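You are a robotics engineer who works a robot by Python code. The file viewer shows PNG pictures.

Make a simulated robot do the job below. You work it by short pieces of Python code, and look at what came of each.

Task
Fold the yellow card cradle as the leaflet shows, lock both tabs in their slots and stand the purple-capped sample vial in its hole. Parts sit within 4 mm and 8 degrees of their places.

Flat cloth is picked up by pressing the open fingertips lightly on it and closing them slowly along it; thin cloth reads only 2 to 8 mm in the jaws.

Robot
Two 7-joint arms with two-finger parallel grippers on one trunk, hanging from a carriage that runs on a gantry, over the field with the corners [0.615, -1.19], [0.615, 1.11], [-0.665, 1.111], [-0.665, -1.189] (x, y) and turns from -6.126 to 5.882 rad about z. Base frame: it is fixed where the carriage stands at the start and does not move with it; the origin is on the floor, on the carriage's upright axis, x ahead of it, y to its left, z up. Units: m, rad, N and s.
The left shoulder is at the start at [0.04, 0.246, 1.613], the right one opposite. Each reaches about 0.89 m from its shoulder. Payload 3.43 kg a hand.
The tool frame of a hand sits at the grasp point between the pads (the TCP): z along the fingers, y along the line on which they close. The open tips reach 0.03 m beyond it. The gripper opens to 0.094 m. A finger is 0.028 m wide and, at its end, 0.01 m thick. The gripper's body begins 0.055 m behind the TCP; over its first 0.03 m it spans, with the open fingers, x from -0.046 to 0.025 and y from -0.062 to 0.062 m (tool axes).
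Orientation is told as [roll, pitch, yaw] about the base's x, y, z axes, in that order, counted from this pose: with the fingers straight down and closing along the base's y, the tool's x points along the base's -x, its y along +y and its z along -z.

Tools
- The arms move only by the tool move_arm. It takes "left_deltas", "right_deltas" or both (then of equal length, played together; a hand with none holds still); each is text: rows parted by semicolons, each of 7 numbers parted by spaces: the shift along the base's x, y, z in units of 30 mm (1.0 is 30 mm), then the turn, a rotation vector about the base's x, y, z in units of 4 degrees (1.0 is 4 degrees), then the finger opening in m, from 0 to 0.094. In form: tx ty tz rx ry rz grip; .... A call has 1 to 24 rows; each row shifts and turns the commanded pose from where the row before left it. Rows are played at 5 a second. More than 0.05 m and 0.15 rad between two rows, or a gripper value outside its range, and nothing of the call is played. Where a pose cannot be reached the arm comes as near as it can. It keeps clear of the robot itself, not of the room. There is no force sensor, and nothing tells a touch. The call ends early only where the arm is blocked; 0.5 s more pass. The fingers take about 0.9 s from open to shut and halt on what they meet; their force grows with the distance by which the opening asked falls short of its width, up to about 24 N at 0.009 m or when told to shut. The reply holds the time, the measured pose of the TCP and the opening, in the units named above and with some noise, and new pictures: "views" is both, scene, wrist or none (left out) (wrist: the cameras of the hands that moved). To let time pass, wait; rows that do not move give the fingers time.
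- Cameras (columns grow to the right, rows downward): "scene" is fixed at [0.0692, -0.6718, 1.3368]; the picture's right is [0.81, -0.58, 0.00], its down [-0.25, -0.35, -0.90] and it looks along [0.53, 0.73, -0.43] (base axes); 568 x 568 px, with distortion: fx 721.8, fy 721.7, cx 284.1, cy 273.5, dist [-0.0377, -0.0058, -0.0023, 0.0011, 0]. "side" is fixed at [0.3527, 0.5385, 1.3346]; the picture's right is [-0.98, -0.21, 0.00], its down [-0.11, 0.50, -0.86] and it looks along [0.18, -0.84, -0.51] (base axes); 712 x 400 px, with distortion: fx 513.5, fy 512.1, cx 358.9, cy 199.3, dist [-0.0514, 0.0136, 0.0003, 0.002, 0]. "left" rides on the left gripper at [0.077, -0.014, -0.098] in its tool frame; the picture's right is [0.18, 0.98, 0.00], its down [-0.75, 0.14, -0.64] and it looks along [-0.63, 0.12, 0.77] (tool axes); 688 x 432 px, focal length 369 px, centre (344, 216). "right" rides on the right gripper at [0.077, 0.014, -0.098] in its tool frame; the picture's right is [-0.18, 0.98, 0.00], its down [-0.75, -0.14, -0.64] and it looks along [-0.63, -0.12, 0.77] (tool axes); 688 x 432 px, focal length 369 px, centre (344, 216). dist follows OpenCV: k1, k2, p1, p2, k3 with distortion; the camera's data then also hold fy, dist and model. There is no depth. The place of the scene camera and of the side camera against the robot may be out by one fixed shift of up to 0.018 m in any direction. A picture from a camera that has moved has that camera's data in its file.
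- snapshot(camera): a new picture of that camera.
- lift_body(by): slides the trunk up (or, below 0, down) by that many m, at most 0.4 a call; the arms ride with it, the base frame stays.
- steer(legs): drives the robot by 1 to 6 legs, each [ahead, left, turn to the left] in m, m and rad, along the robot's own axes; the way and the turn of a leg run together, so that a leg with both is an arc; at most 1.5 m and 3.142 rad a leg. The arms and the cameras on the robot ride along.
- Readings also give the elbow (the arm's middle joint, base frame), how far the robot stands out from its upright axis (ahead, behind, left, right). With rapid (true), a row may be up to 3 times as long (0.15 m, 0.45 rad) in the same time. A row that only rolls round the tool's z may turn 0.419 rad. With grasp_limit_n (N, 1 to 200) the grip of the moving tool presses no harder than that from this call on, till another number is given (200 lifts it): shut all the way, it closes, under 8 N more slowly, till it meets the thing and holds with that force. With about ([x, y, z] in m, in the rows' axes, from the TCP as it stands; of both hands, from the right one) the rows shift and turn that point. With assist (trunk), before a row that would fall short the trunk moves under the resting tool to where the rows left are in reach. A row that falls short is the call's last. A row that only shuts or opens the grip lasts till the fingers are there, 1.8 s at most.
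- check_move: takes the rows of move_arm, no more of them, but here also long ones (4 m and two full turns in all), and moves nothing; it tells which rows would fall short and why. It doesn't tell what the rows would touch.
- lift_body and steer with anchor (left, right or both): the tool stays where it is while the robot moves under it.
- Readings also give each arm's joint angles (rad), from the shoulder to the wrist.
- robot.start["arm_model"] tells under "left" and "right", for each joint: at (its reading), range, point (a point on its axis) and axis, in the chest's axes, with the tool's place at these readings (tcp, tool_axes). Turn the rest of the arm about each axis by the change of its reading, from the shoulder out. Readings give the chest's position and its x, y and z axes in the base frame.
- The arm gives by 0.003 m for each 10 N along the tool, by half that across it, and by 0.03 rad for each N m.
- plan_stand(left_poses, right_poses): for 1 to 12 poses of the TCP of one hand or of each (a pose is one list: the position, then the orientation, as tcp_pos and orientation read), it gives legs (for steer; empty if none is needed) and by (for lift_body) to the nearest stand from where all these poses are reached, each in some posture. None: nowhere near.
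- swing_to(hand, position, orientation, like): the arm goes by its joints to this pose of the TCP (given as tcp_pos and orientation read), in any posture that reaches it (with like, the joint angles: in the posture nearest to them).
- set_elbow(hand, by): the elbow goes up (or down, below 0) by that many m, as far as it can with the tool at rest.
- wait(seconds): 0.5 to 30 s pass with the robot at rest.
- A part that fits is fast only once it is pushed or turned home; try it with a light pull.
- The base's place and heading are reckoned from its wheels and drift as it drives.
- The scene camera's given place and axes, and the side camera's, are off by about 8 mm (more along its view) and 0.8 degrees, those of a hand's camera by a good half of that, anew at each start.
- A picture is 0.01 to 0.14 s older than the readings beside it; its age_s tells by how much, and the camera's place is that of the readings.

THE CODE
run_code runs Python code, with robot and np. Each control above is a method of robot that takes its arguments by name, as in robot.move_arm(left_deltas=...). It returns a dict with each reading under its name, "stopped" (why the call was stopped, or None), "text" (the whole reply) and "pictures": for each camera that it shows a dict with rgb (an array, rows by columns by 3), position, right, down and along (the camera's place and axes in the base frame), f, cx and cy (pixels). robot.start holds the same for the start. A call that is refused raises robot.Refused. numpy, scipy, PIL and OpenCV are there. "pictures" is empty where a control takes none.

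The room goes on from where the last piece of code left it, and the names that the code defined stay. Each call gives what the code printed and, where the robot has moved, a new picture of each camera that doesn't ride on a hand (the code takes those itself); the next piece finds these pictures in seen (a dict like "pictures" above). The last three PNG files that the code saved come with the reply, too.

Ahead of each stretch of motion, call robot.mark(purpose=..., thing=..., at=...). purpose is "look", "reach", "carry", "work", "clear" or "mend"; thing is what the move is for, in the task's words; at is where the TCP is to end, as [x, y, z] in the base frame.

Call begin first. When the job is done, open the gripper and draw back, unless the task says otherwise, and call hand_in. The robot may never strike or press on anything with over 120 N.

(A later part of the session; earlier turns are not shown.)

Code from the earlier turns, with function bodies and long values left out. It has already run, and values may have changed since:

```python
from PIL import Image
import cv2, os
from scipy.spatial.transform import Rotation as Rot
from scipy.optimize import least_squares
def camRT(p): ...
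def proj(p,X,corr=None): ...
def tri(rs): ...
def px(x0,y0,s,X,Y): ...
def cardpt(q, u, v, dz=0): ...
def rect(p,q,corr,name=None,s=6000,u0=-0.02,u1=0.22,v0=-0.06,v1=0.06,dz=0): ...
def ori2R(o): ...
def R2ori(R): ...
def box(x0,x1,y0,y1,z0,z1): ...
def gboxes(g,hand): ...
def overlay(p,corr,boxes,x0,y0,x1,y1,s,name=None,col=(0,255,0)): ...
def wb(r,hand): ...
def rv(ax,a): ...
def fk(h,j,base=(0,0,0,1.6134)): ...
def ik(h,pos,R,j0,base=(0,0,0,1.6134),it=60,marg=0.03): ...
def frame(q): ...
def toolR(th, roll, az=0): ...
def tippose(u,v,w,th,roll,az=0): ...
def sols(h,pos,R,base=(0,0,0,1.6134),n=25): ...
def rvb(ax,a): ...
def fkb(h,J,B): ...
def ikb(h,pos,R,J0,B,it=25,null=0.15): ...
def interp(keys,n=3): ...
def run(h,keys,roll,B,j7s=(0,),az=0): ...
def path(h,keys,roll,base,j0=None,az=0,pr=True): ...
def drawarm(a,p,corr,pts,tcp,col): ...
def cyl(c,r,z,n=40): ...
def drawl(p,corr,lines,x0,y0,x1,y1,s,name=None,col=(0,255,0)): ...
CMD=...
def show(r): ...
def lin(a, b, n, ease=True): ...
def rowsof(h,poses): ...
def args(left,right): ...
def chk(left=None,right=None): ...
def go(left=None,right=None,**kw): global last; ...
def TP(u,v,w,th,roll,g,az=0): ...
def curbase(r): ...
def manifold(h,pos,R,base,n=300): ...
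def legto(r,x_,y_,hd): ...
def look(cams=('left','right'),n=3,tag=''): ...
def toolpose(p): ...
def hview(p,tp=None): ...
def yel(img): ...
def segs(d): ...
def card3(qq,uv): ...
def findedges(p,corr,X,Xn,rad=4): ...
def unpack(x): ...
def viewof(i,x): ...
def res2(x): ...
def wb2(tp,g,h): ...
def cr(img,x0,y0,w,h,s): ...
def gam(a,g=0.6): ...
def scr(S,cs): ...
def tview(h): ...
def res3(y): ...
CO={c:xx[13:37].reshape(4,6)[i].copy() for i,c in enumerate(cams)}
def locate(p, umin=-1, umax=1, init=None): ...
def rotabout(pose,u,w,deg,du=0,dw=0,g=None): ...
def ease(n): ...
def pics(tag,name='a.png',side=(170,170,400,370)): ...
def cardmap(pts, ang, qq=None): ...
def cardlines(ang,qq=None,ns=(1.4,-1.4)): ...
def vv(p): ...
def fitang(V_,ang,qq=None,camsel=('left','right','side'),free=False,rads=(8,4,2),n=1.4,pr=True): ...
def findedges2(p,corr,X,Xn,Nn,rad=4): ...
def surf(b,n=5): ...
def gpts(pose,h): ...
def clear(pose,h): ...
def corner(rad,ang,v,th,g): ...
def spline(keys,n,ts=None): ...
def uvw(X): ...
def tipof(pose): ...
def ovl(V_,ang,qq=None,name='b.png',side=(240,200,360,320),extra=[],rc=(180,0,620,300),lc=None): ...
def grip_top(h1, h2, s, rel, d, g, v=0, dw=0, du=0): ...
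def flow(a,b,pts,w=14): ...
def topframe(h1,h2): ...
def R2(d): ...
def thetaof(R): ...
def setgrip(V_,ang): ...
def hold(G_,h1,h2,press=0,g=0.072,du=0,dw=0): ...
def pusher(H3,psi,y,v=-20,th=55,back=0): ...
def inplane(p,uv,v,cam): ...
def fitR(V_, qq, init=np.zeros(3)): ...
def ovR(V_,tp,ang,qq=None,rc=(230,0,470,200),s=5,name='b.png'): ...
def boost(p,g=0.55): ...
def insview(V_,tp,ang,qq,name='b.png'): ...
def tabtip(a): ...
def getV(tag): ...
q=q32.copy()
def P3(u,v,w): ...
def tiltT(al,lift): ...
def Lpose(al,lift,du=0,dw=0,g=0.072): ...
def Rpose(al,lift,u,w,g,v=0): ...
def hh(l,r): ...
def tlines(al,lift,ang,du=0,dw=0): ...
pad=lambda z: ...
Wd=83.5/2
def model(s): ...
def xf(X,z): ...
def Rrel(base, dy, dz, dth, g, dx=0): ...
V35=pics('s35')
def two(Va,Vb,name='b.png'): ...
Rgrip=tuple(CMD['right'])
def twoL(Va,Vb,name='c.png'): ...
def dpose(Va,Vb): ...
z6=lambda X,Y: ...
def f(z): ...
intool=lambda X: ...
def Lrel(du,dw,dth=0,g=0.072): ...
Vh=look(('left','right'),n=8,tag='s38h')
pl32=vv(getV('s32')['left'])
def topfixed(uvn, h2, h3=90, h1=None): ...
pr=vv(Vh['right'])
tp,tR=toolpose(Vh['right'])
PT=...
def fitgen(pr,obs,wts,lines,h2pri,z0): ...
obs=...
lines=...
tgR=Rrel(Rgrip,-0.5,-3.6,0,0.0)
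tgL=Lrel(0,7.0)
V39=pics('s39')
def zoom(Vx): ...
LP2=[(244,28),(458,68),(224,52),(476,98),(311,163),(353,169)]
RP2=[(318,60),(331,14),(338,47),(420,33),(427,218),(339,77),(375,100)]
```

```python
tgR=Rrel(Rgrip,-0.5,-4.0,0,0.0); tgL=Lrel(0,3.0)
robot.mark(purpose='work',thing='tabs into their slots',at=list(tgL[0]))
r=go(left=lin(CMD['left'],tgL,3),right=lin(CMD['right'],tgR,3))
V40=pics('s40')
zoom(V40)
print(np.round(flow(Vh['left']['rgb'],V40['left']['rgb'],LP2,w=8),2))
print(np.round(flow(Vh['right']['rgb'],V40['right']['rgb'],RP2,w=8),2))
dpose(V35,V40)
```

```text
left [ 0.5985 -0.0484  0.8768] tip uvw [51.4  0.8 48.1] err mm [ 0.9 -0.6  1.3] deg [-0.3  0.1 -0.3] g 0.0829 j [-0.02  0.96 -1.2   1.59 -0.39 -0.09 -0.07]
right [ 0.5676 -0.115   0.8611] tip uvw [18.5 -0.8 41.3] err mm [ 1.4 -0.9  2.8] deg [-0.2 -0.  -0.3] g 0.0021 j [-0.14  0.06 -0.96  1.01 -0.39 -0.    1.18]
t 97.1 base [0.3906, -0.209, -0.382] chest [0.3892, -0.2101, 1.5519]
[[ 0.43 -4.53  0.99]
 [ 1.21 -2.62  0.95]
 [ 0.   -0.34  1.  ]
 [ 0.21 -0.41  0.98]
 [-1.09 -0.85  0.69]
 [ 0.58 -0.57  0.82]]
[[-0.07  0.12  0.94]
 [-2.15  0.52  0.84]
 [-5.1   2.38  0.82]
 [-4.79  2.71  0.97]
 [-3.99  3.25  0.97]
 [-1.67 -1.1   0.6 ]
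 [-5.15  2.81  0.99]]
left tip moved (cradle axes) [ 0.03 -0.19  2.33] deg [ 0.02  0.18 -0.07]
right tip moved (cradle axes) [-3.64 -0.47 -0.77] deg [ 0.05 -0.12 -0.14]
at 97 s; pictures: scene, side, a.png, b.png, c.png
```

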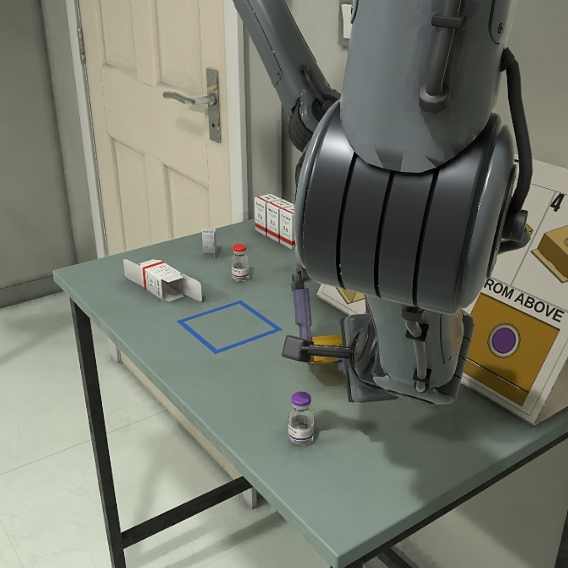

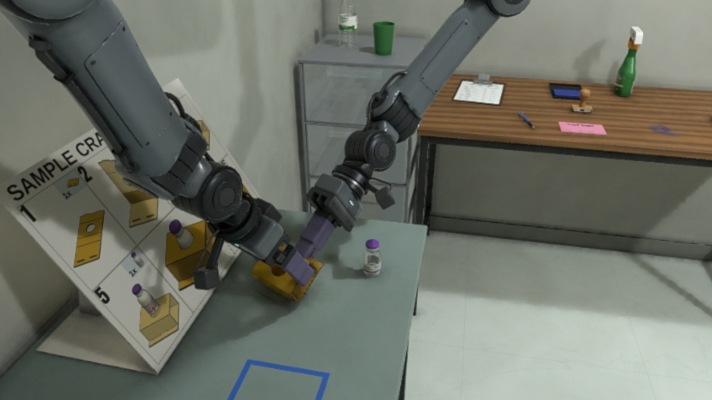

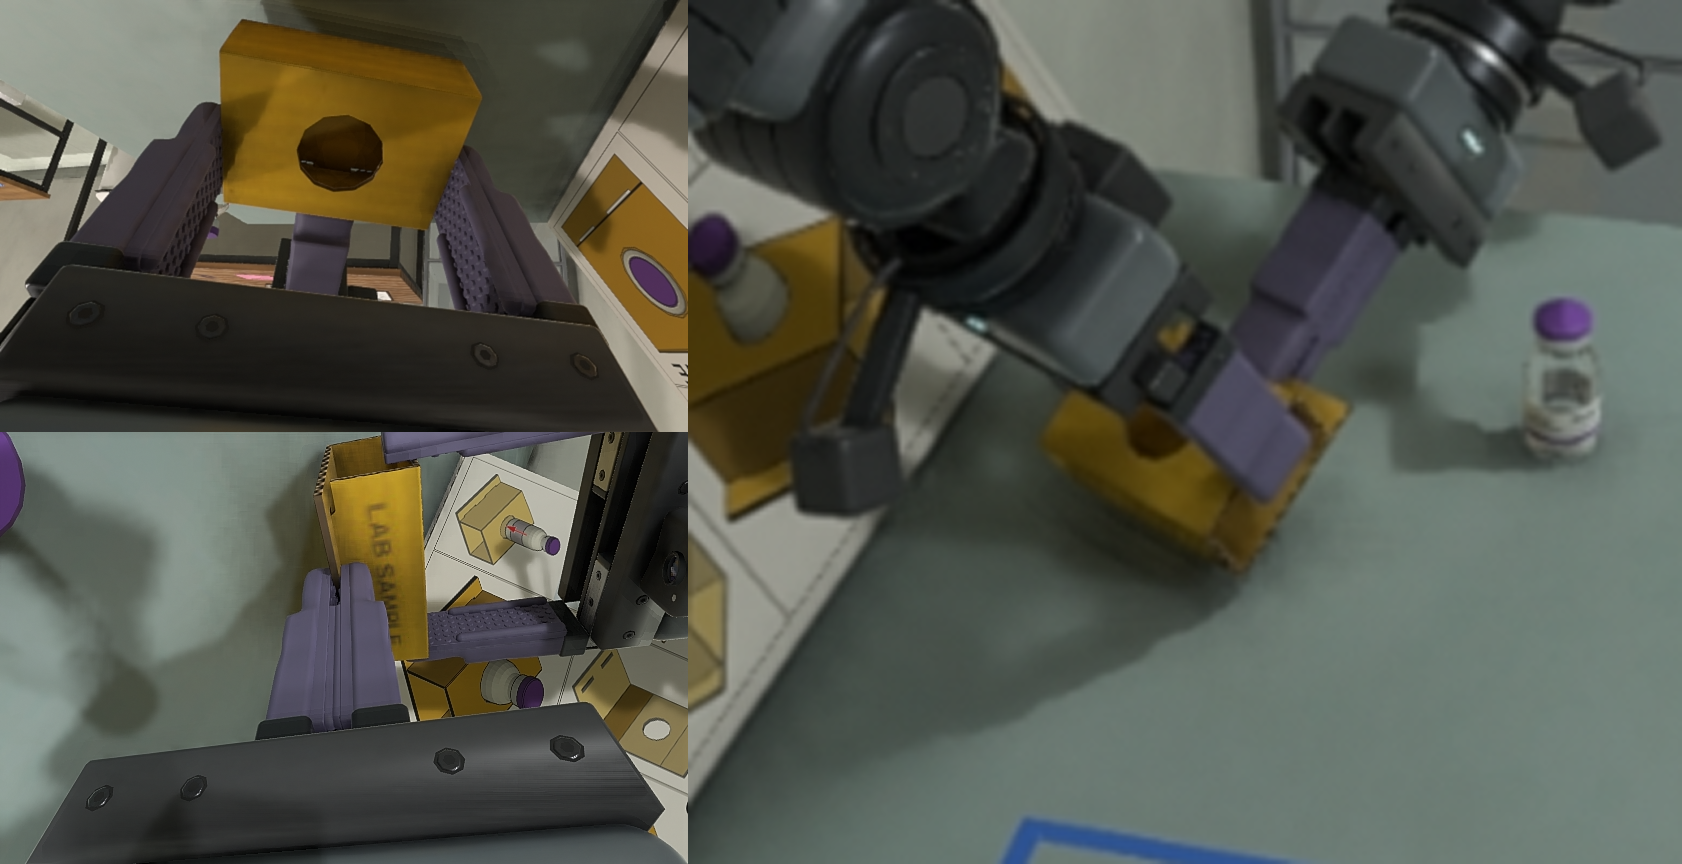

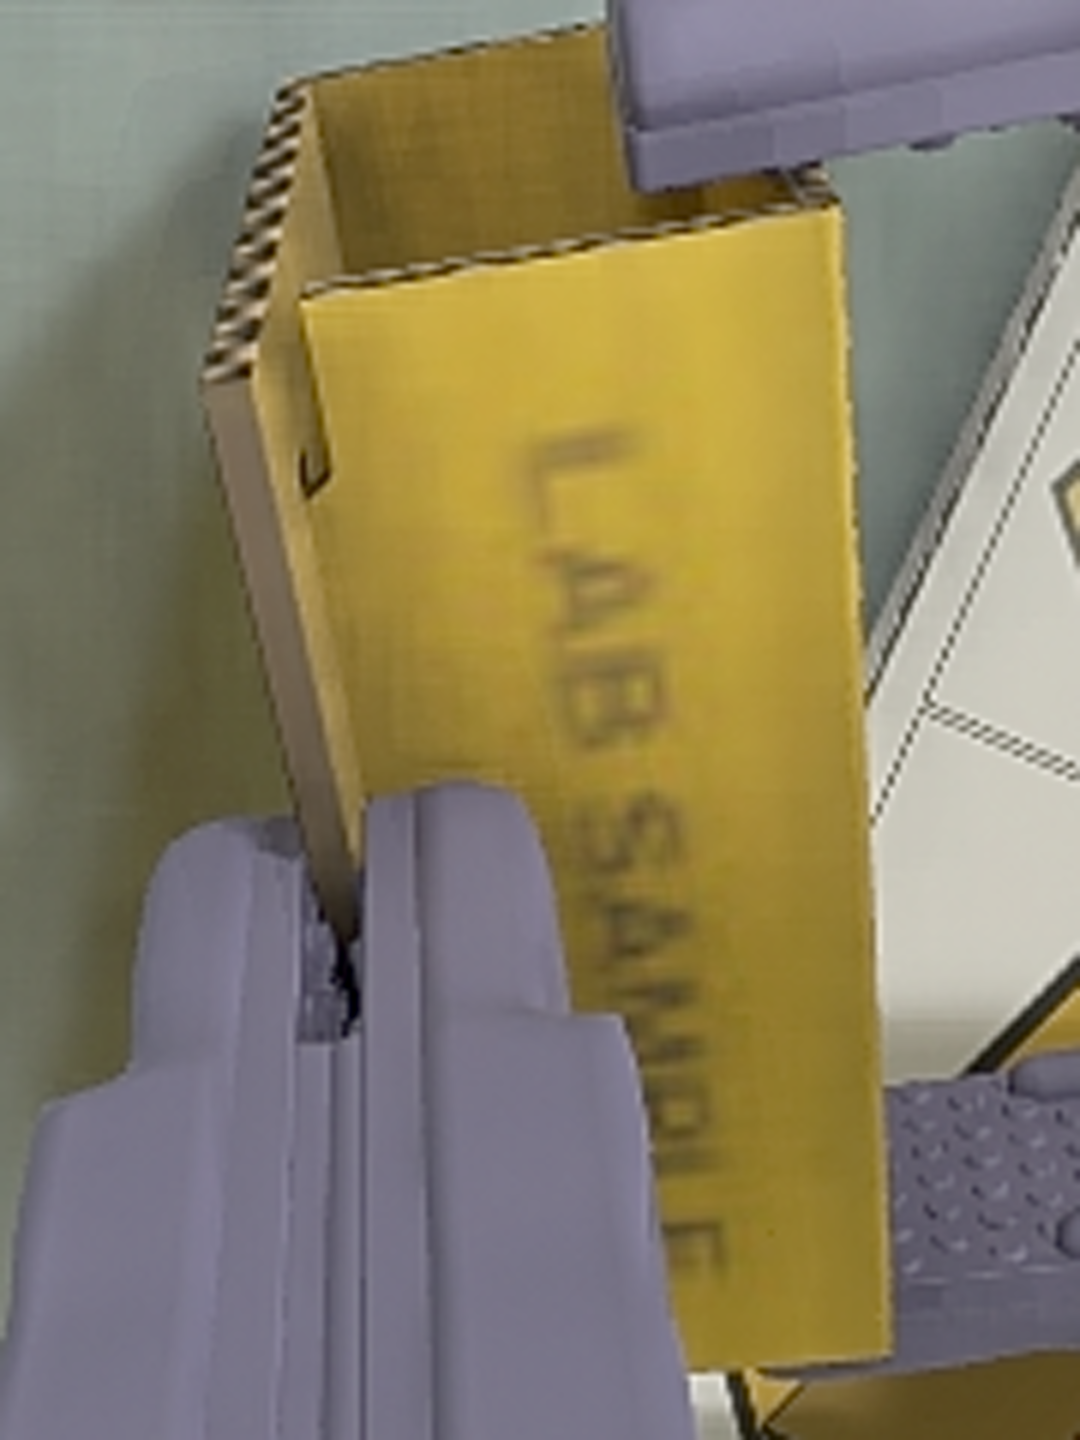

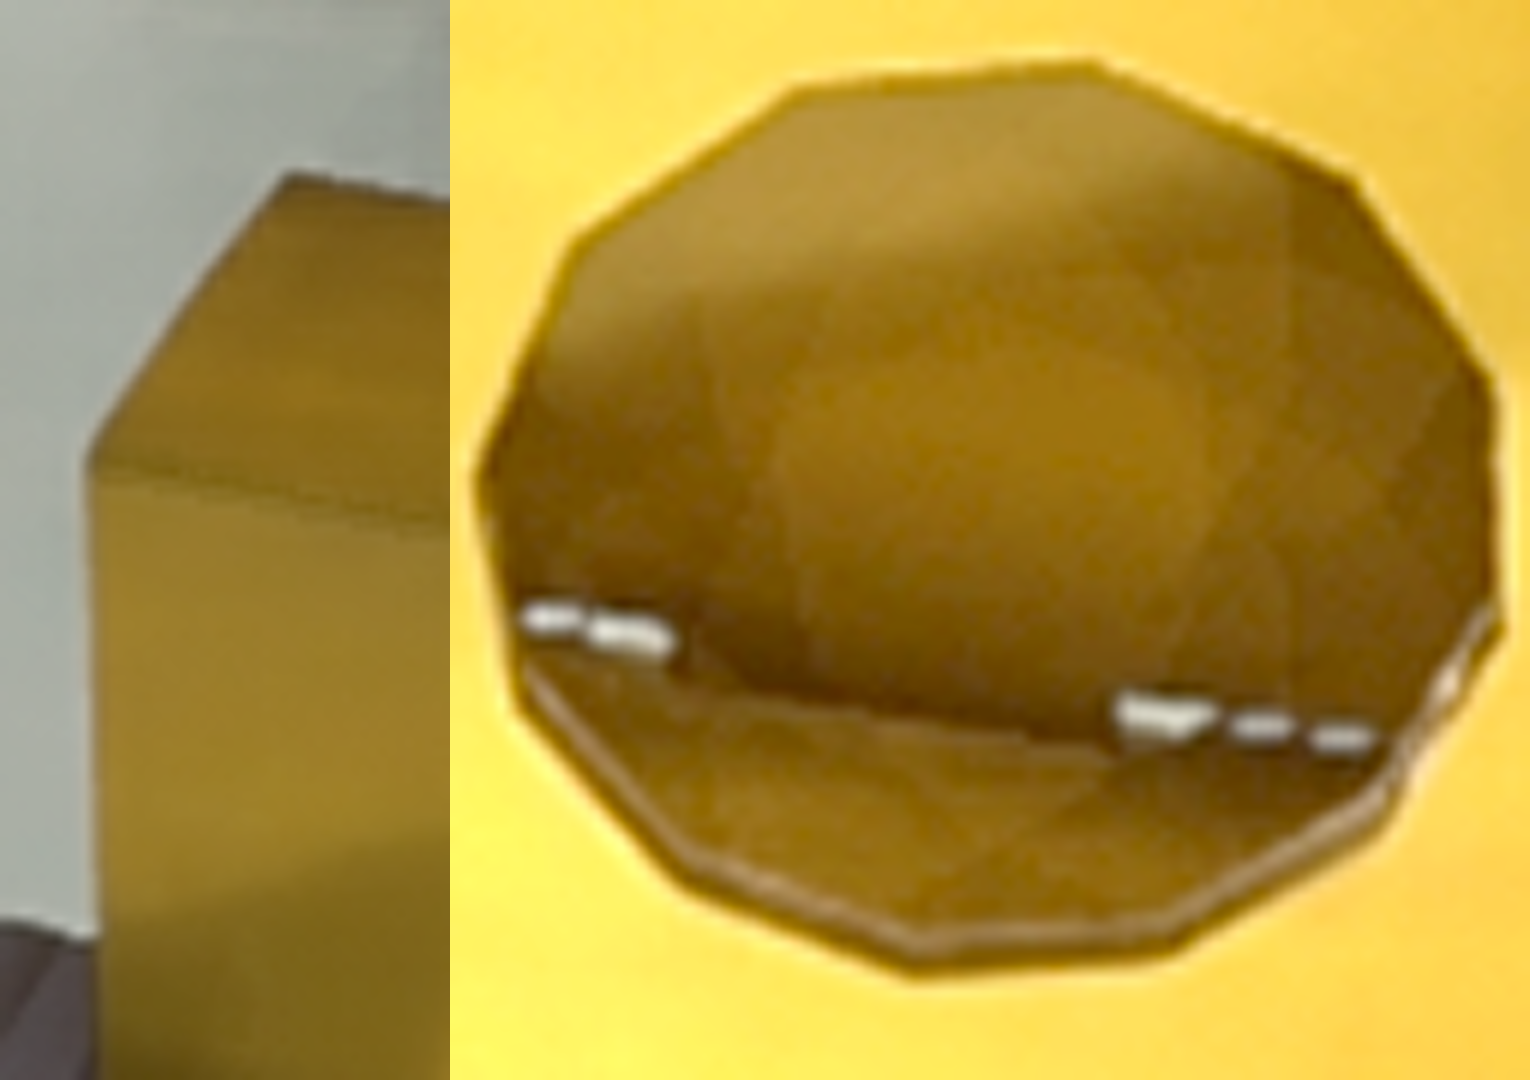

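```python
tgR=Rrel(Rgrip,-0.5,-7.0,0,0.0)
robot.mark(purpose='work',thing='yellow card cradle (walls upright)',at=list(tgR[0]))
r=go(right=lin(CMD['right'],tgR,2))
V41=pics('s41')
zoom(V41)
print(np.round(flow(Vh['left']['rgb'],V41['left']['rgb'],LP2,w=8),2))
print(np.round(flow(Vh['right']['rgb'],V41['right']['rgb'],RP2,w=8),2))
dpose(V35,V41)
```

```text
left [ 0.5995 -0.0488  0.8765] tip uvw [51.4 -0.2 47.9] err mm [ 1.9 -1.   1. ] deg [-0.5  0.2 -0.5] g 0.0829 j [-0.02  0.96 -1.2   1.6  -0.39 -0.09 -0.07]
right [ 0.5668 -0.1169  0.8627] tip uvw [16.5 -0.9 42.9] err mm [ 1.7 -0.6  2.7] deg [-0.2 -0.  -0.3] g 0.0021 j [-0.14  0.06 -0.96  1.02 -0.39 -0.01  1.18]
t 97.8 base [0.3906, -0.209, -0.382] chest [0.3892, -0.2101, 1.5519]
[[ 0.12 -0.46  0.99]
 [ 0.66  0.45  0.97]
 [ 0.01 -0.1   1.  ]
 [-0.07 -0.08  0.98]
 [10.43 13.42  0.36]
 [  nan   nan  0.  ]]
[[-0.08  0.13  0.92]
 [-3.43  0.21  0.79]
 [-5.68  1.63  0.82]
 [-6.18  1.74  0.97]
 [-4.79  1.23  0.96]
 [-1.67 -2.49  0.58]
 [-5.86  1.54  0.99]]
left tip moved (cradle axes) [-0.63 -0.01  2.36] deg [ 0.19  0.39 -0.16]
right tip moved (cradle axes) [-5.65 -0.13 -1.14] deg [-0.   -0.06 -0.23]
at 98 s; pictures: scene, side, a.png, b.png, c.png
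```

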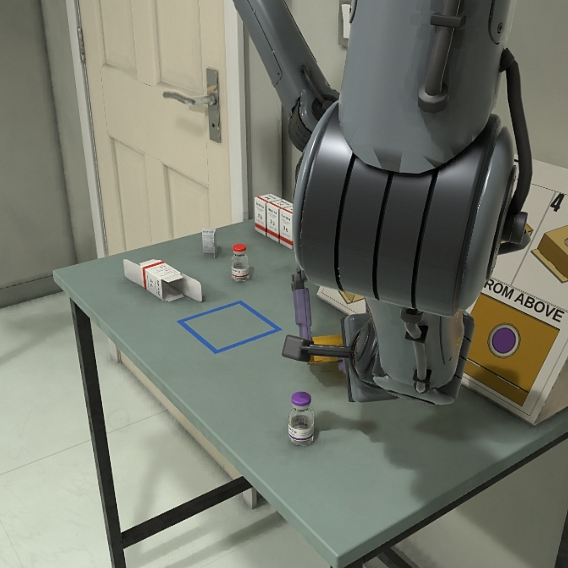

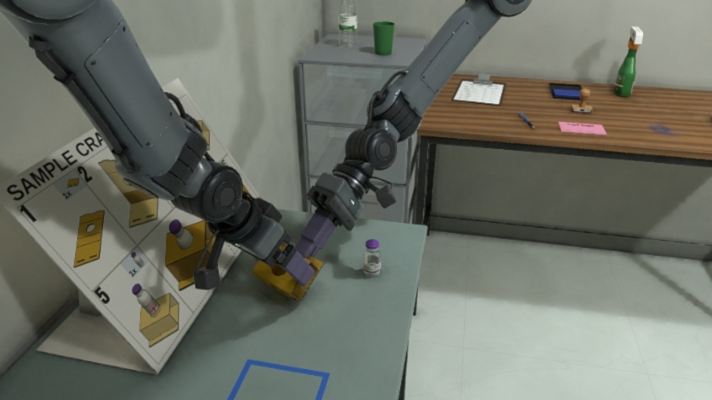

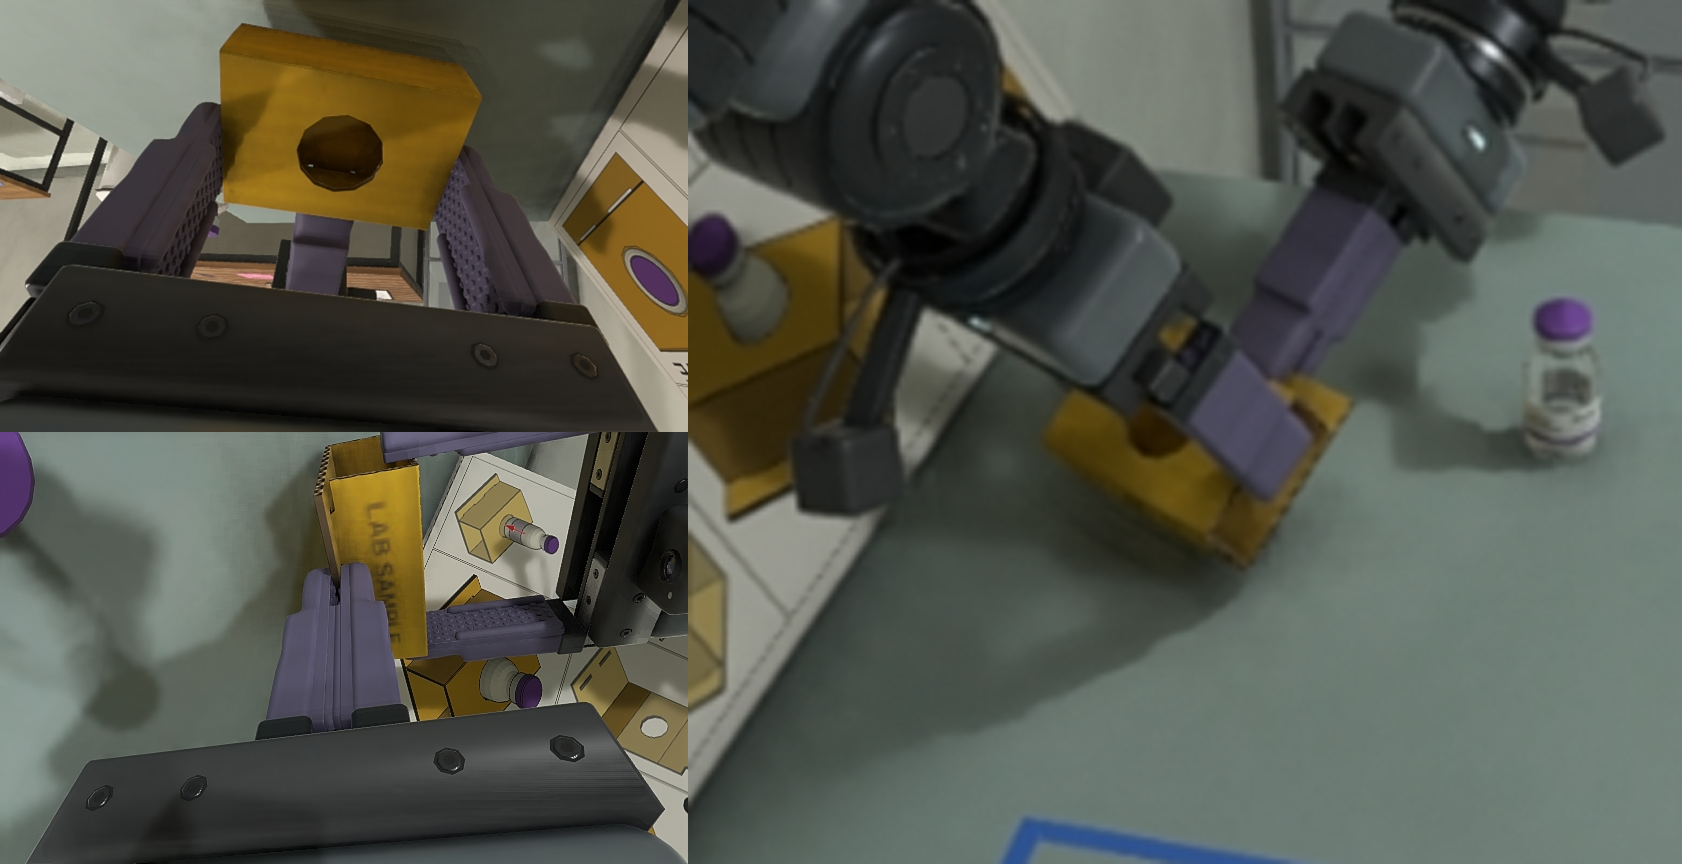

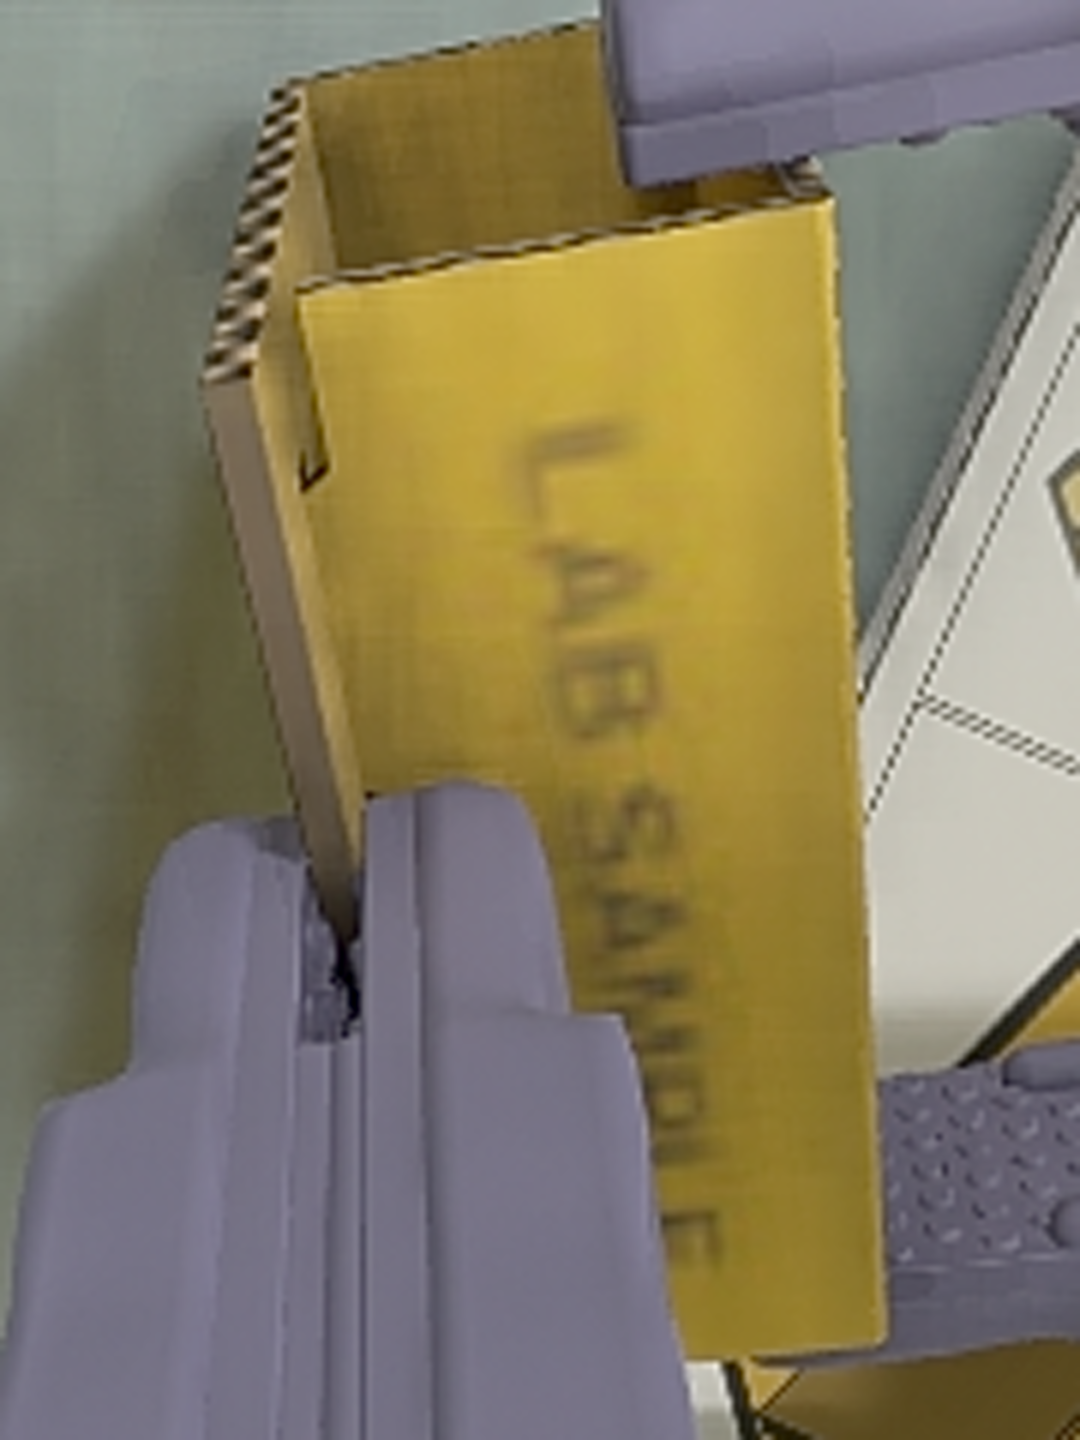

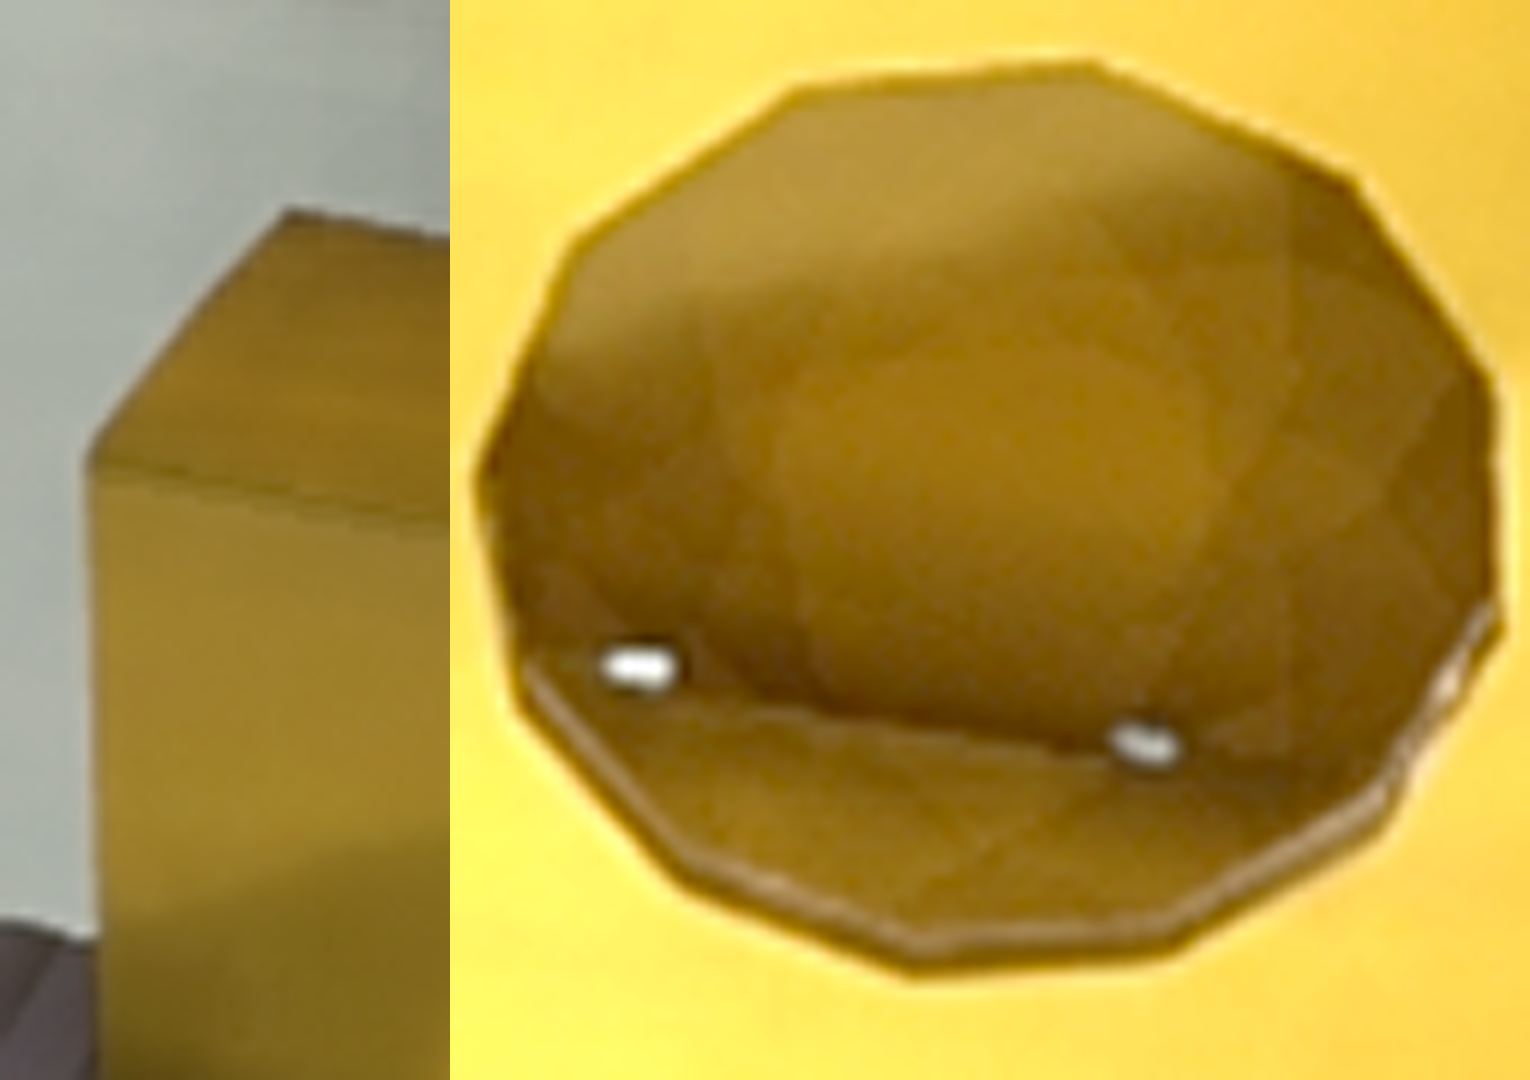

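```python
tgL=Lrel(0,-4.5)
robot.mark(purpose='work',thing='tabs home in their slots',at=list(tgL[0]))
r=go(left=lin(CMD['left'],tgL,5))
V42=pics('s42')
zoom(V42)
print(np.round(flow(Vh['left']['rgb'],V42['left']['rgb'],LP2,w=8),2))
print(np.round(flow(Vh['right']['rgb'],V42['right']['rgb'],RP2,w=8),2))
dpose(V35,V42)
```

```text
left [ 0.5981 -0.052   0.8729] tip uvw [47.8 -0.4 44.3] err mm [ 2.4 -0.3  3.6] deg [-0.7  0.2 -0.4] g 0.0829 j [-0.02  0.94 -1.2   1.58 -0.39 -0.09 -0.08]
right [ 0.5653 -0.1185  0.8595] tip uvw [14.2 -0.3 39.5] err mm [ 0.2 -2.2 -0.5] deg [-0.7  0.2 -0.4] g 0.0021 j [-0.14  0.06 -0.96  1.02 -0.39 -0.02  1.18]
t 99.2 base [0.3906, -0.209, -0.382] chest [0.3892, -0.2101, 1.5519]
[[ 0.1  -0.48  0.99]
 [ 2.08  2.52  0.93]
 [ 0.05 -0.19  1.  ]
 [-0.02  0.24  0.91]
 [  nan   nan  0.  ]
 [  nan   nan  0.  ]]
[[ -0.28   0.11   0.88]
 [  1.05  -0.62   0.6 ]
 [ -5.59   1.99   0.73]
 [-11.77   2.8    0.97]
 [ -8.42  10.94   0.5 ]
 [  1.6   -1.45   0.68]
 [   nan    nan   0.  ]]
left tip moved (cradle axes) [-0.76 -0.42 -2.76] deg [ 0.13  0.6  -0.1 ]
right tip moved (cradle axes) [-6.09  0.27 -4.23] deg [ 0.02  0.42 -0.23]
at 99 s; pictures: scene, side, a.png, b.png, c.png
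```

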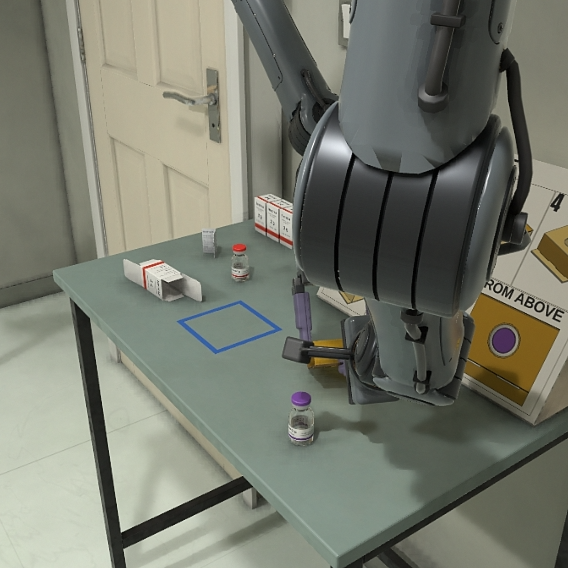

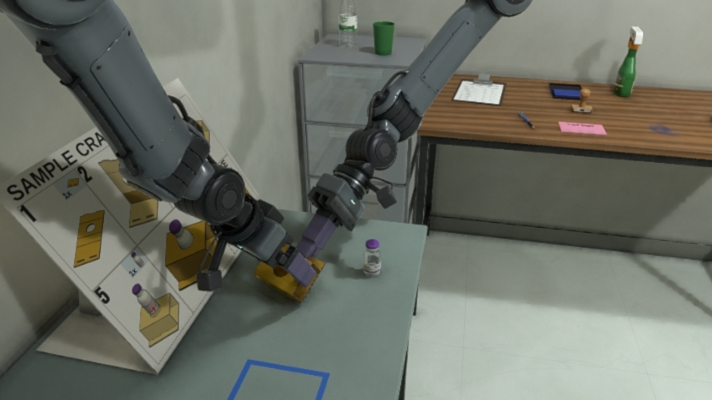

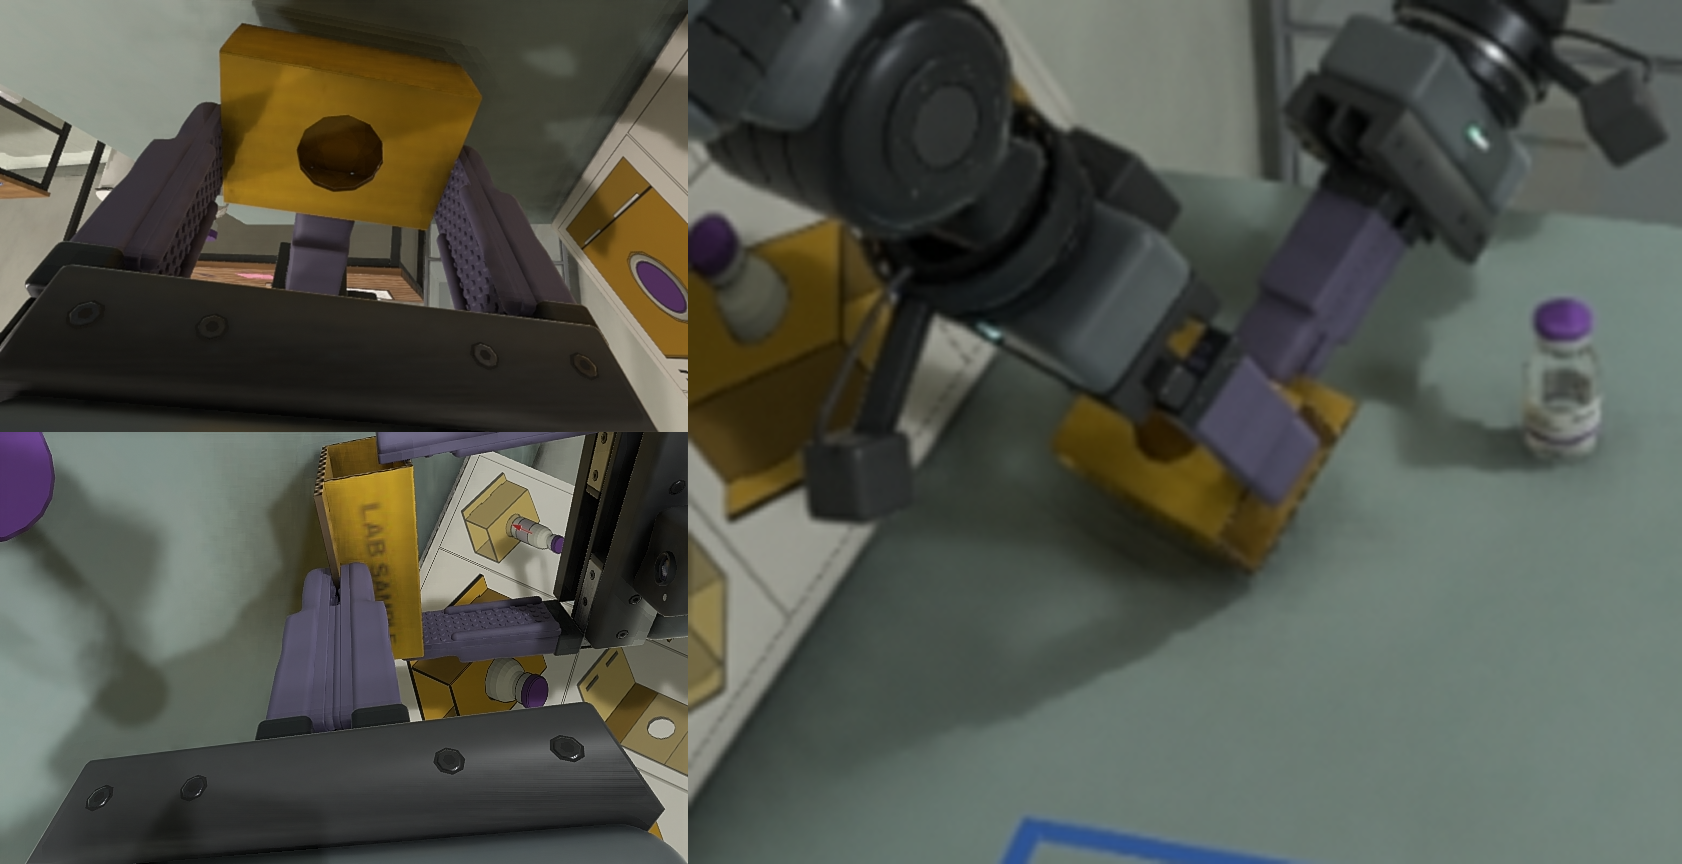

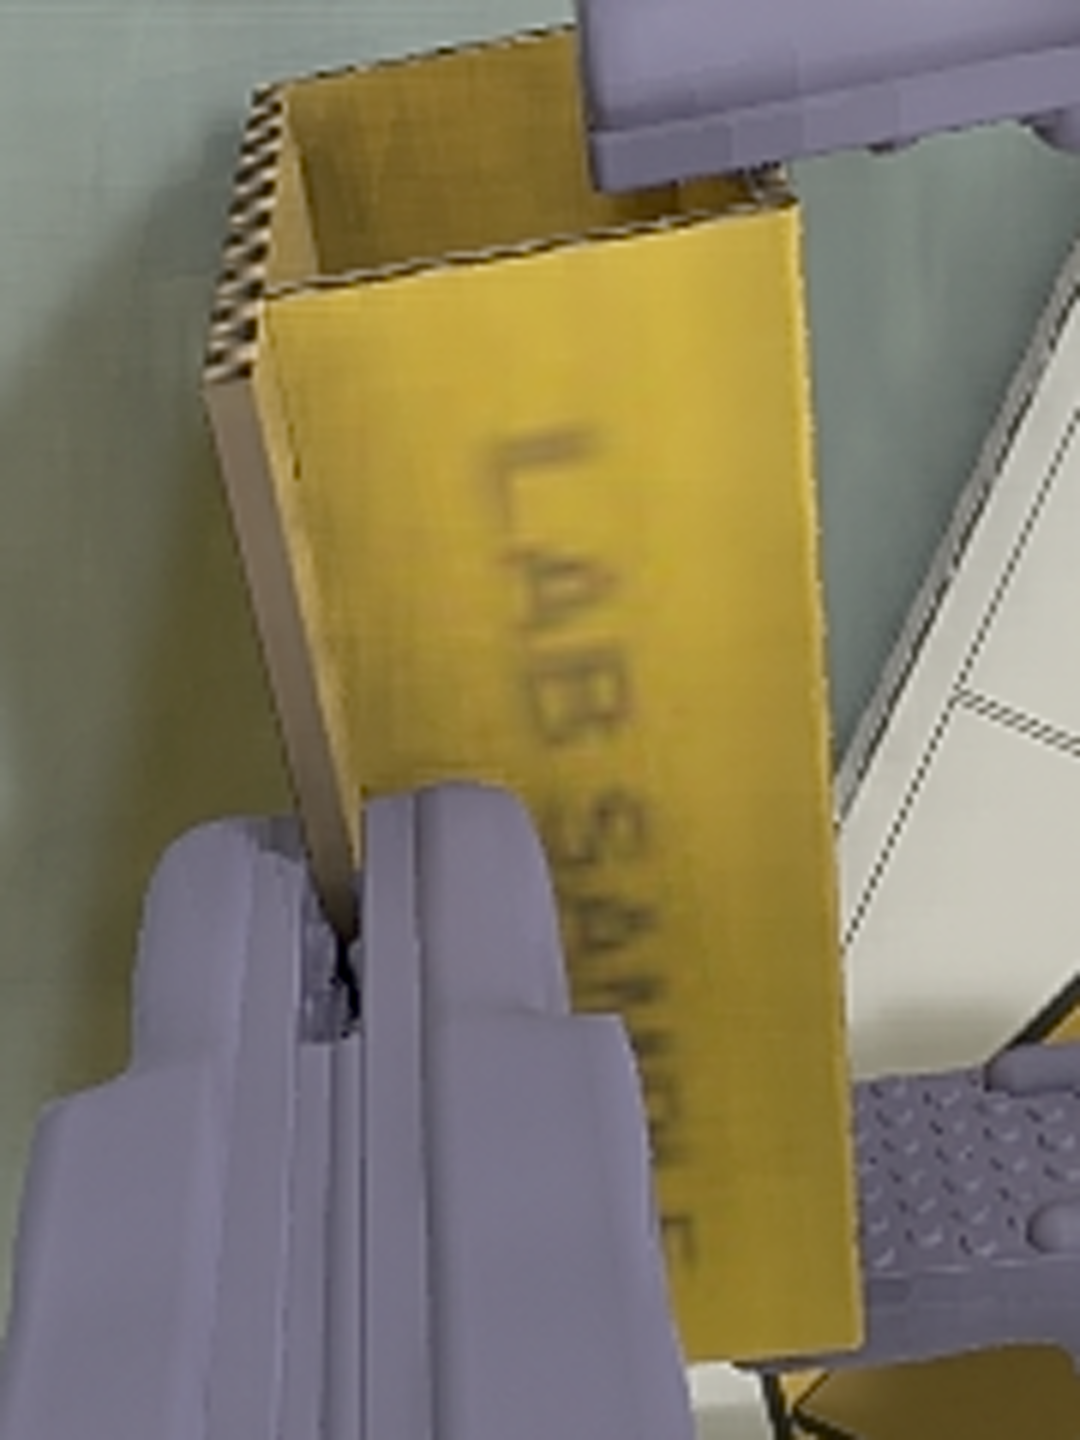

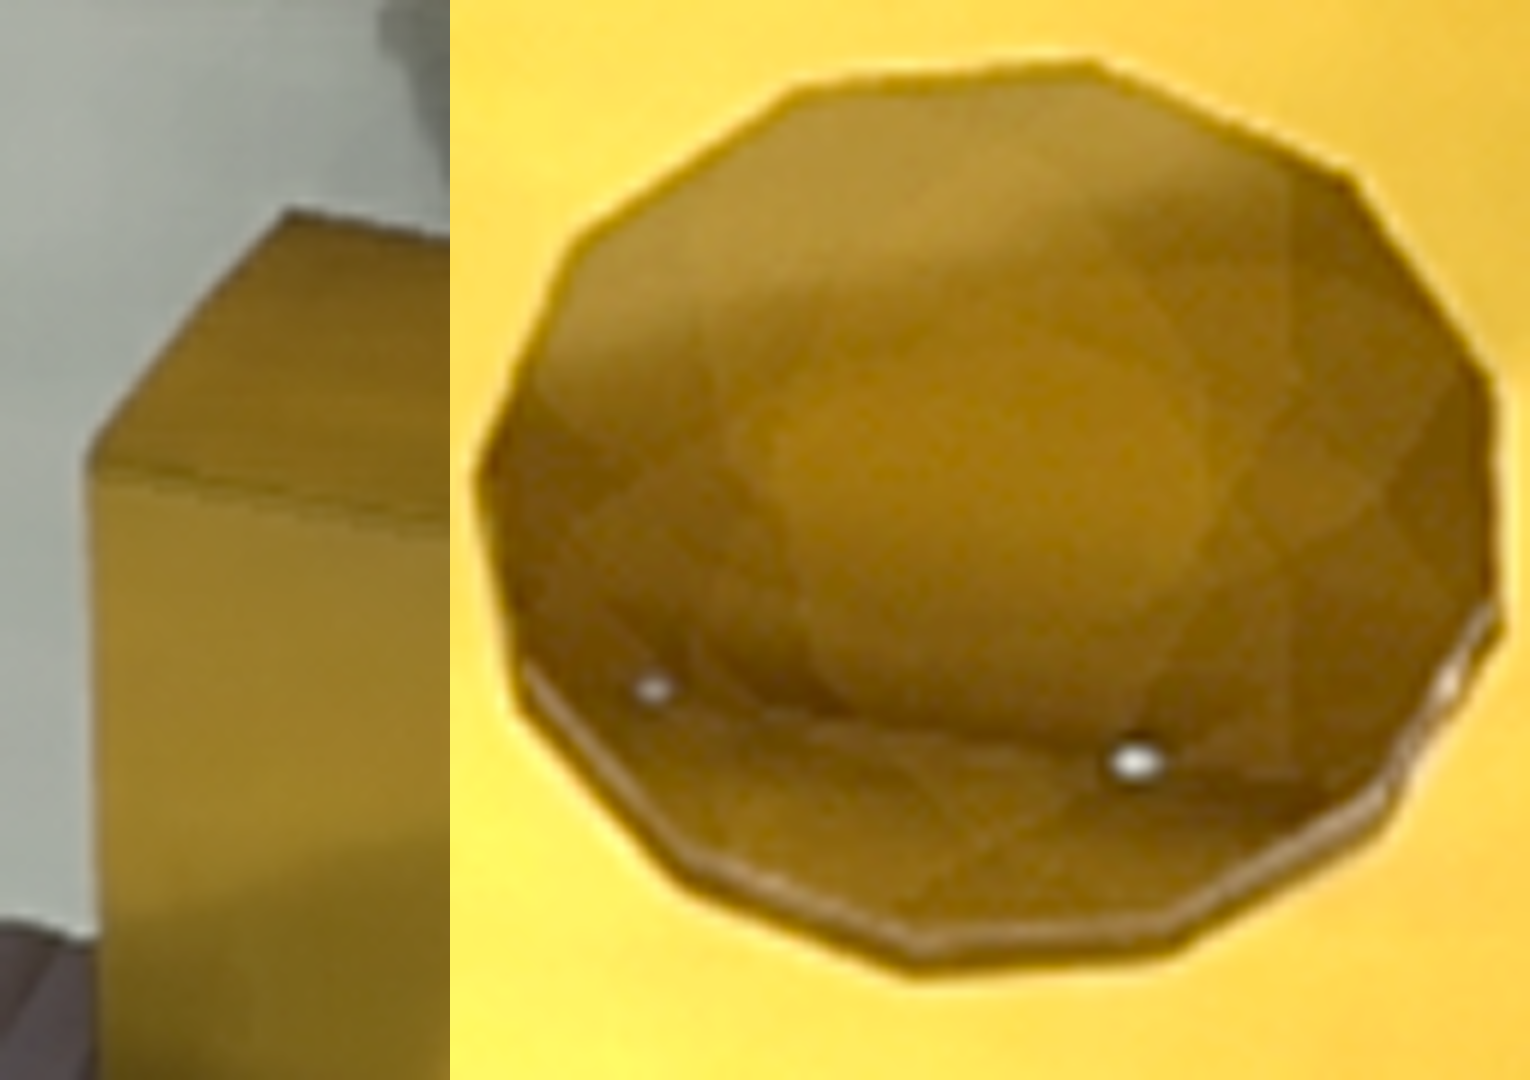

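```python
tgL=Lrel(0,2.8); tgR=Rrel(Rgrip,-0.5,-5.2,0,0.0)
robot.mark(purpose='work',thing='tabs (light pull to try the lock)',at=list(tgL[0]))
r=go(left=lin(CMD['left'],tgL,4),right=lin(CMD['right'],tgR,4))
V43=pics('s43')
zoom(V43)
print(np.round(flow(V42['left']['rgb'],V43['left']['rgb'],LP2,w=8),2))
RP3=[(318,60),(324,17),(326,50),(410,36),(418,222),(365,80),(375,100)]
print(np.round(flow(V42['right']['rgb'],V43['right']['rgb'],RP3,w=8),2))
dpose(V35,V43)
```

```text
left [ 0.5988 -0.0482  0.8748] tip uvw [51.9  0.7 46. ] err mm [ 1.2 -0.3 -0.5] deg [-0.  -0.1 -0.5] g 0.0829 j [-0.03  0.95 -1.2   1.6  -0.39 -0.1  -0.07]
right [ 0.5678 -0.1148  0.8645] tip uvw [18.8 -0.9 44.7] err mm [2.  0.2 5.5] deg [-0.2 -0.  -0.4] g 0.0021 j [-0.14  0.06 -0.96  1.02 -0.39 -0.01  1.18]
t 100.2 base [0.3906, -0.209, -0.382] chest [0.3892, -0.2101, 1.5519]
[[ 0.07  0.    1.  ]
 [-0.63 -1.15  0.94]
 [-0.02  0.11  1.  ]
 [ 0.03 -0.07  0.96]
 [ 0.12  0.03  0.92]
 [ 0.02 -0.11  0.99]]
[[ 0.1  -0.03  0.97]
 [ 0.37 -0.08  0.96]
 [ 0.22 -0.12  0.97]
 [ 0.59 -0.1   0.97]
 [ 0.44 -0.06  0.87]
 [ 0.6  -0.12  1.  ]
 [ 0.58 -0.17  0.99]]
left tip moved (cradle axes) [0.96 0.1  1.78] deg [ 0.08 -0.15 -0.09]
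right tip moved (cradle axes) [-4.52 -0.19  1.3 ] deg [-0.01 -0.18 -0.16]
at 100 s; pictures: scene, side, a.png, b.png, c.png
```

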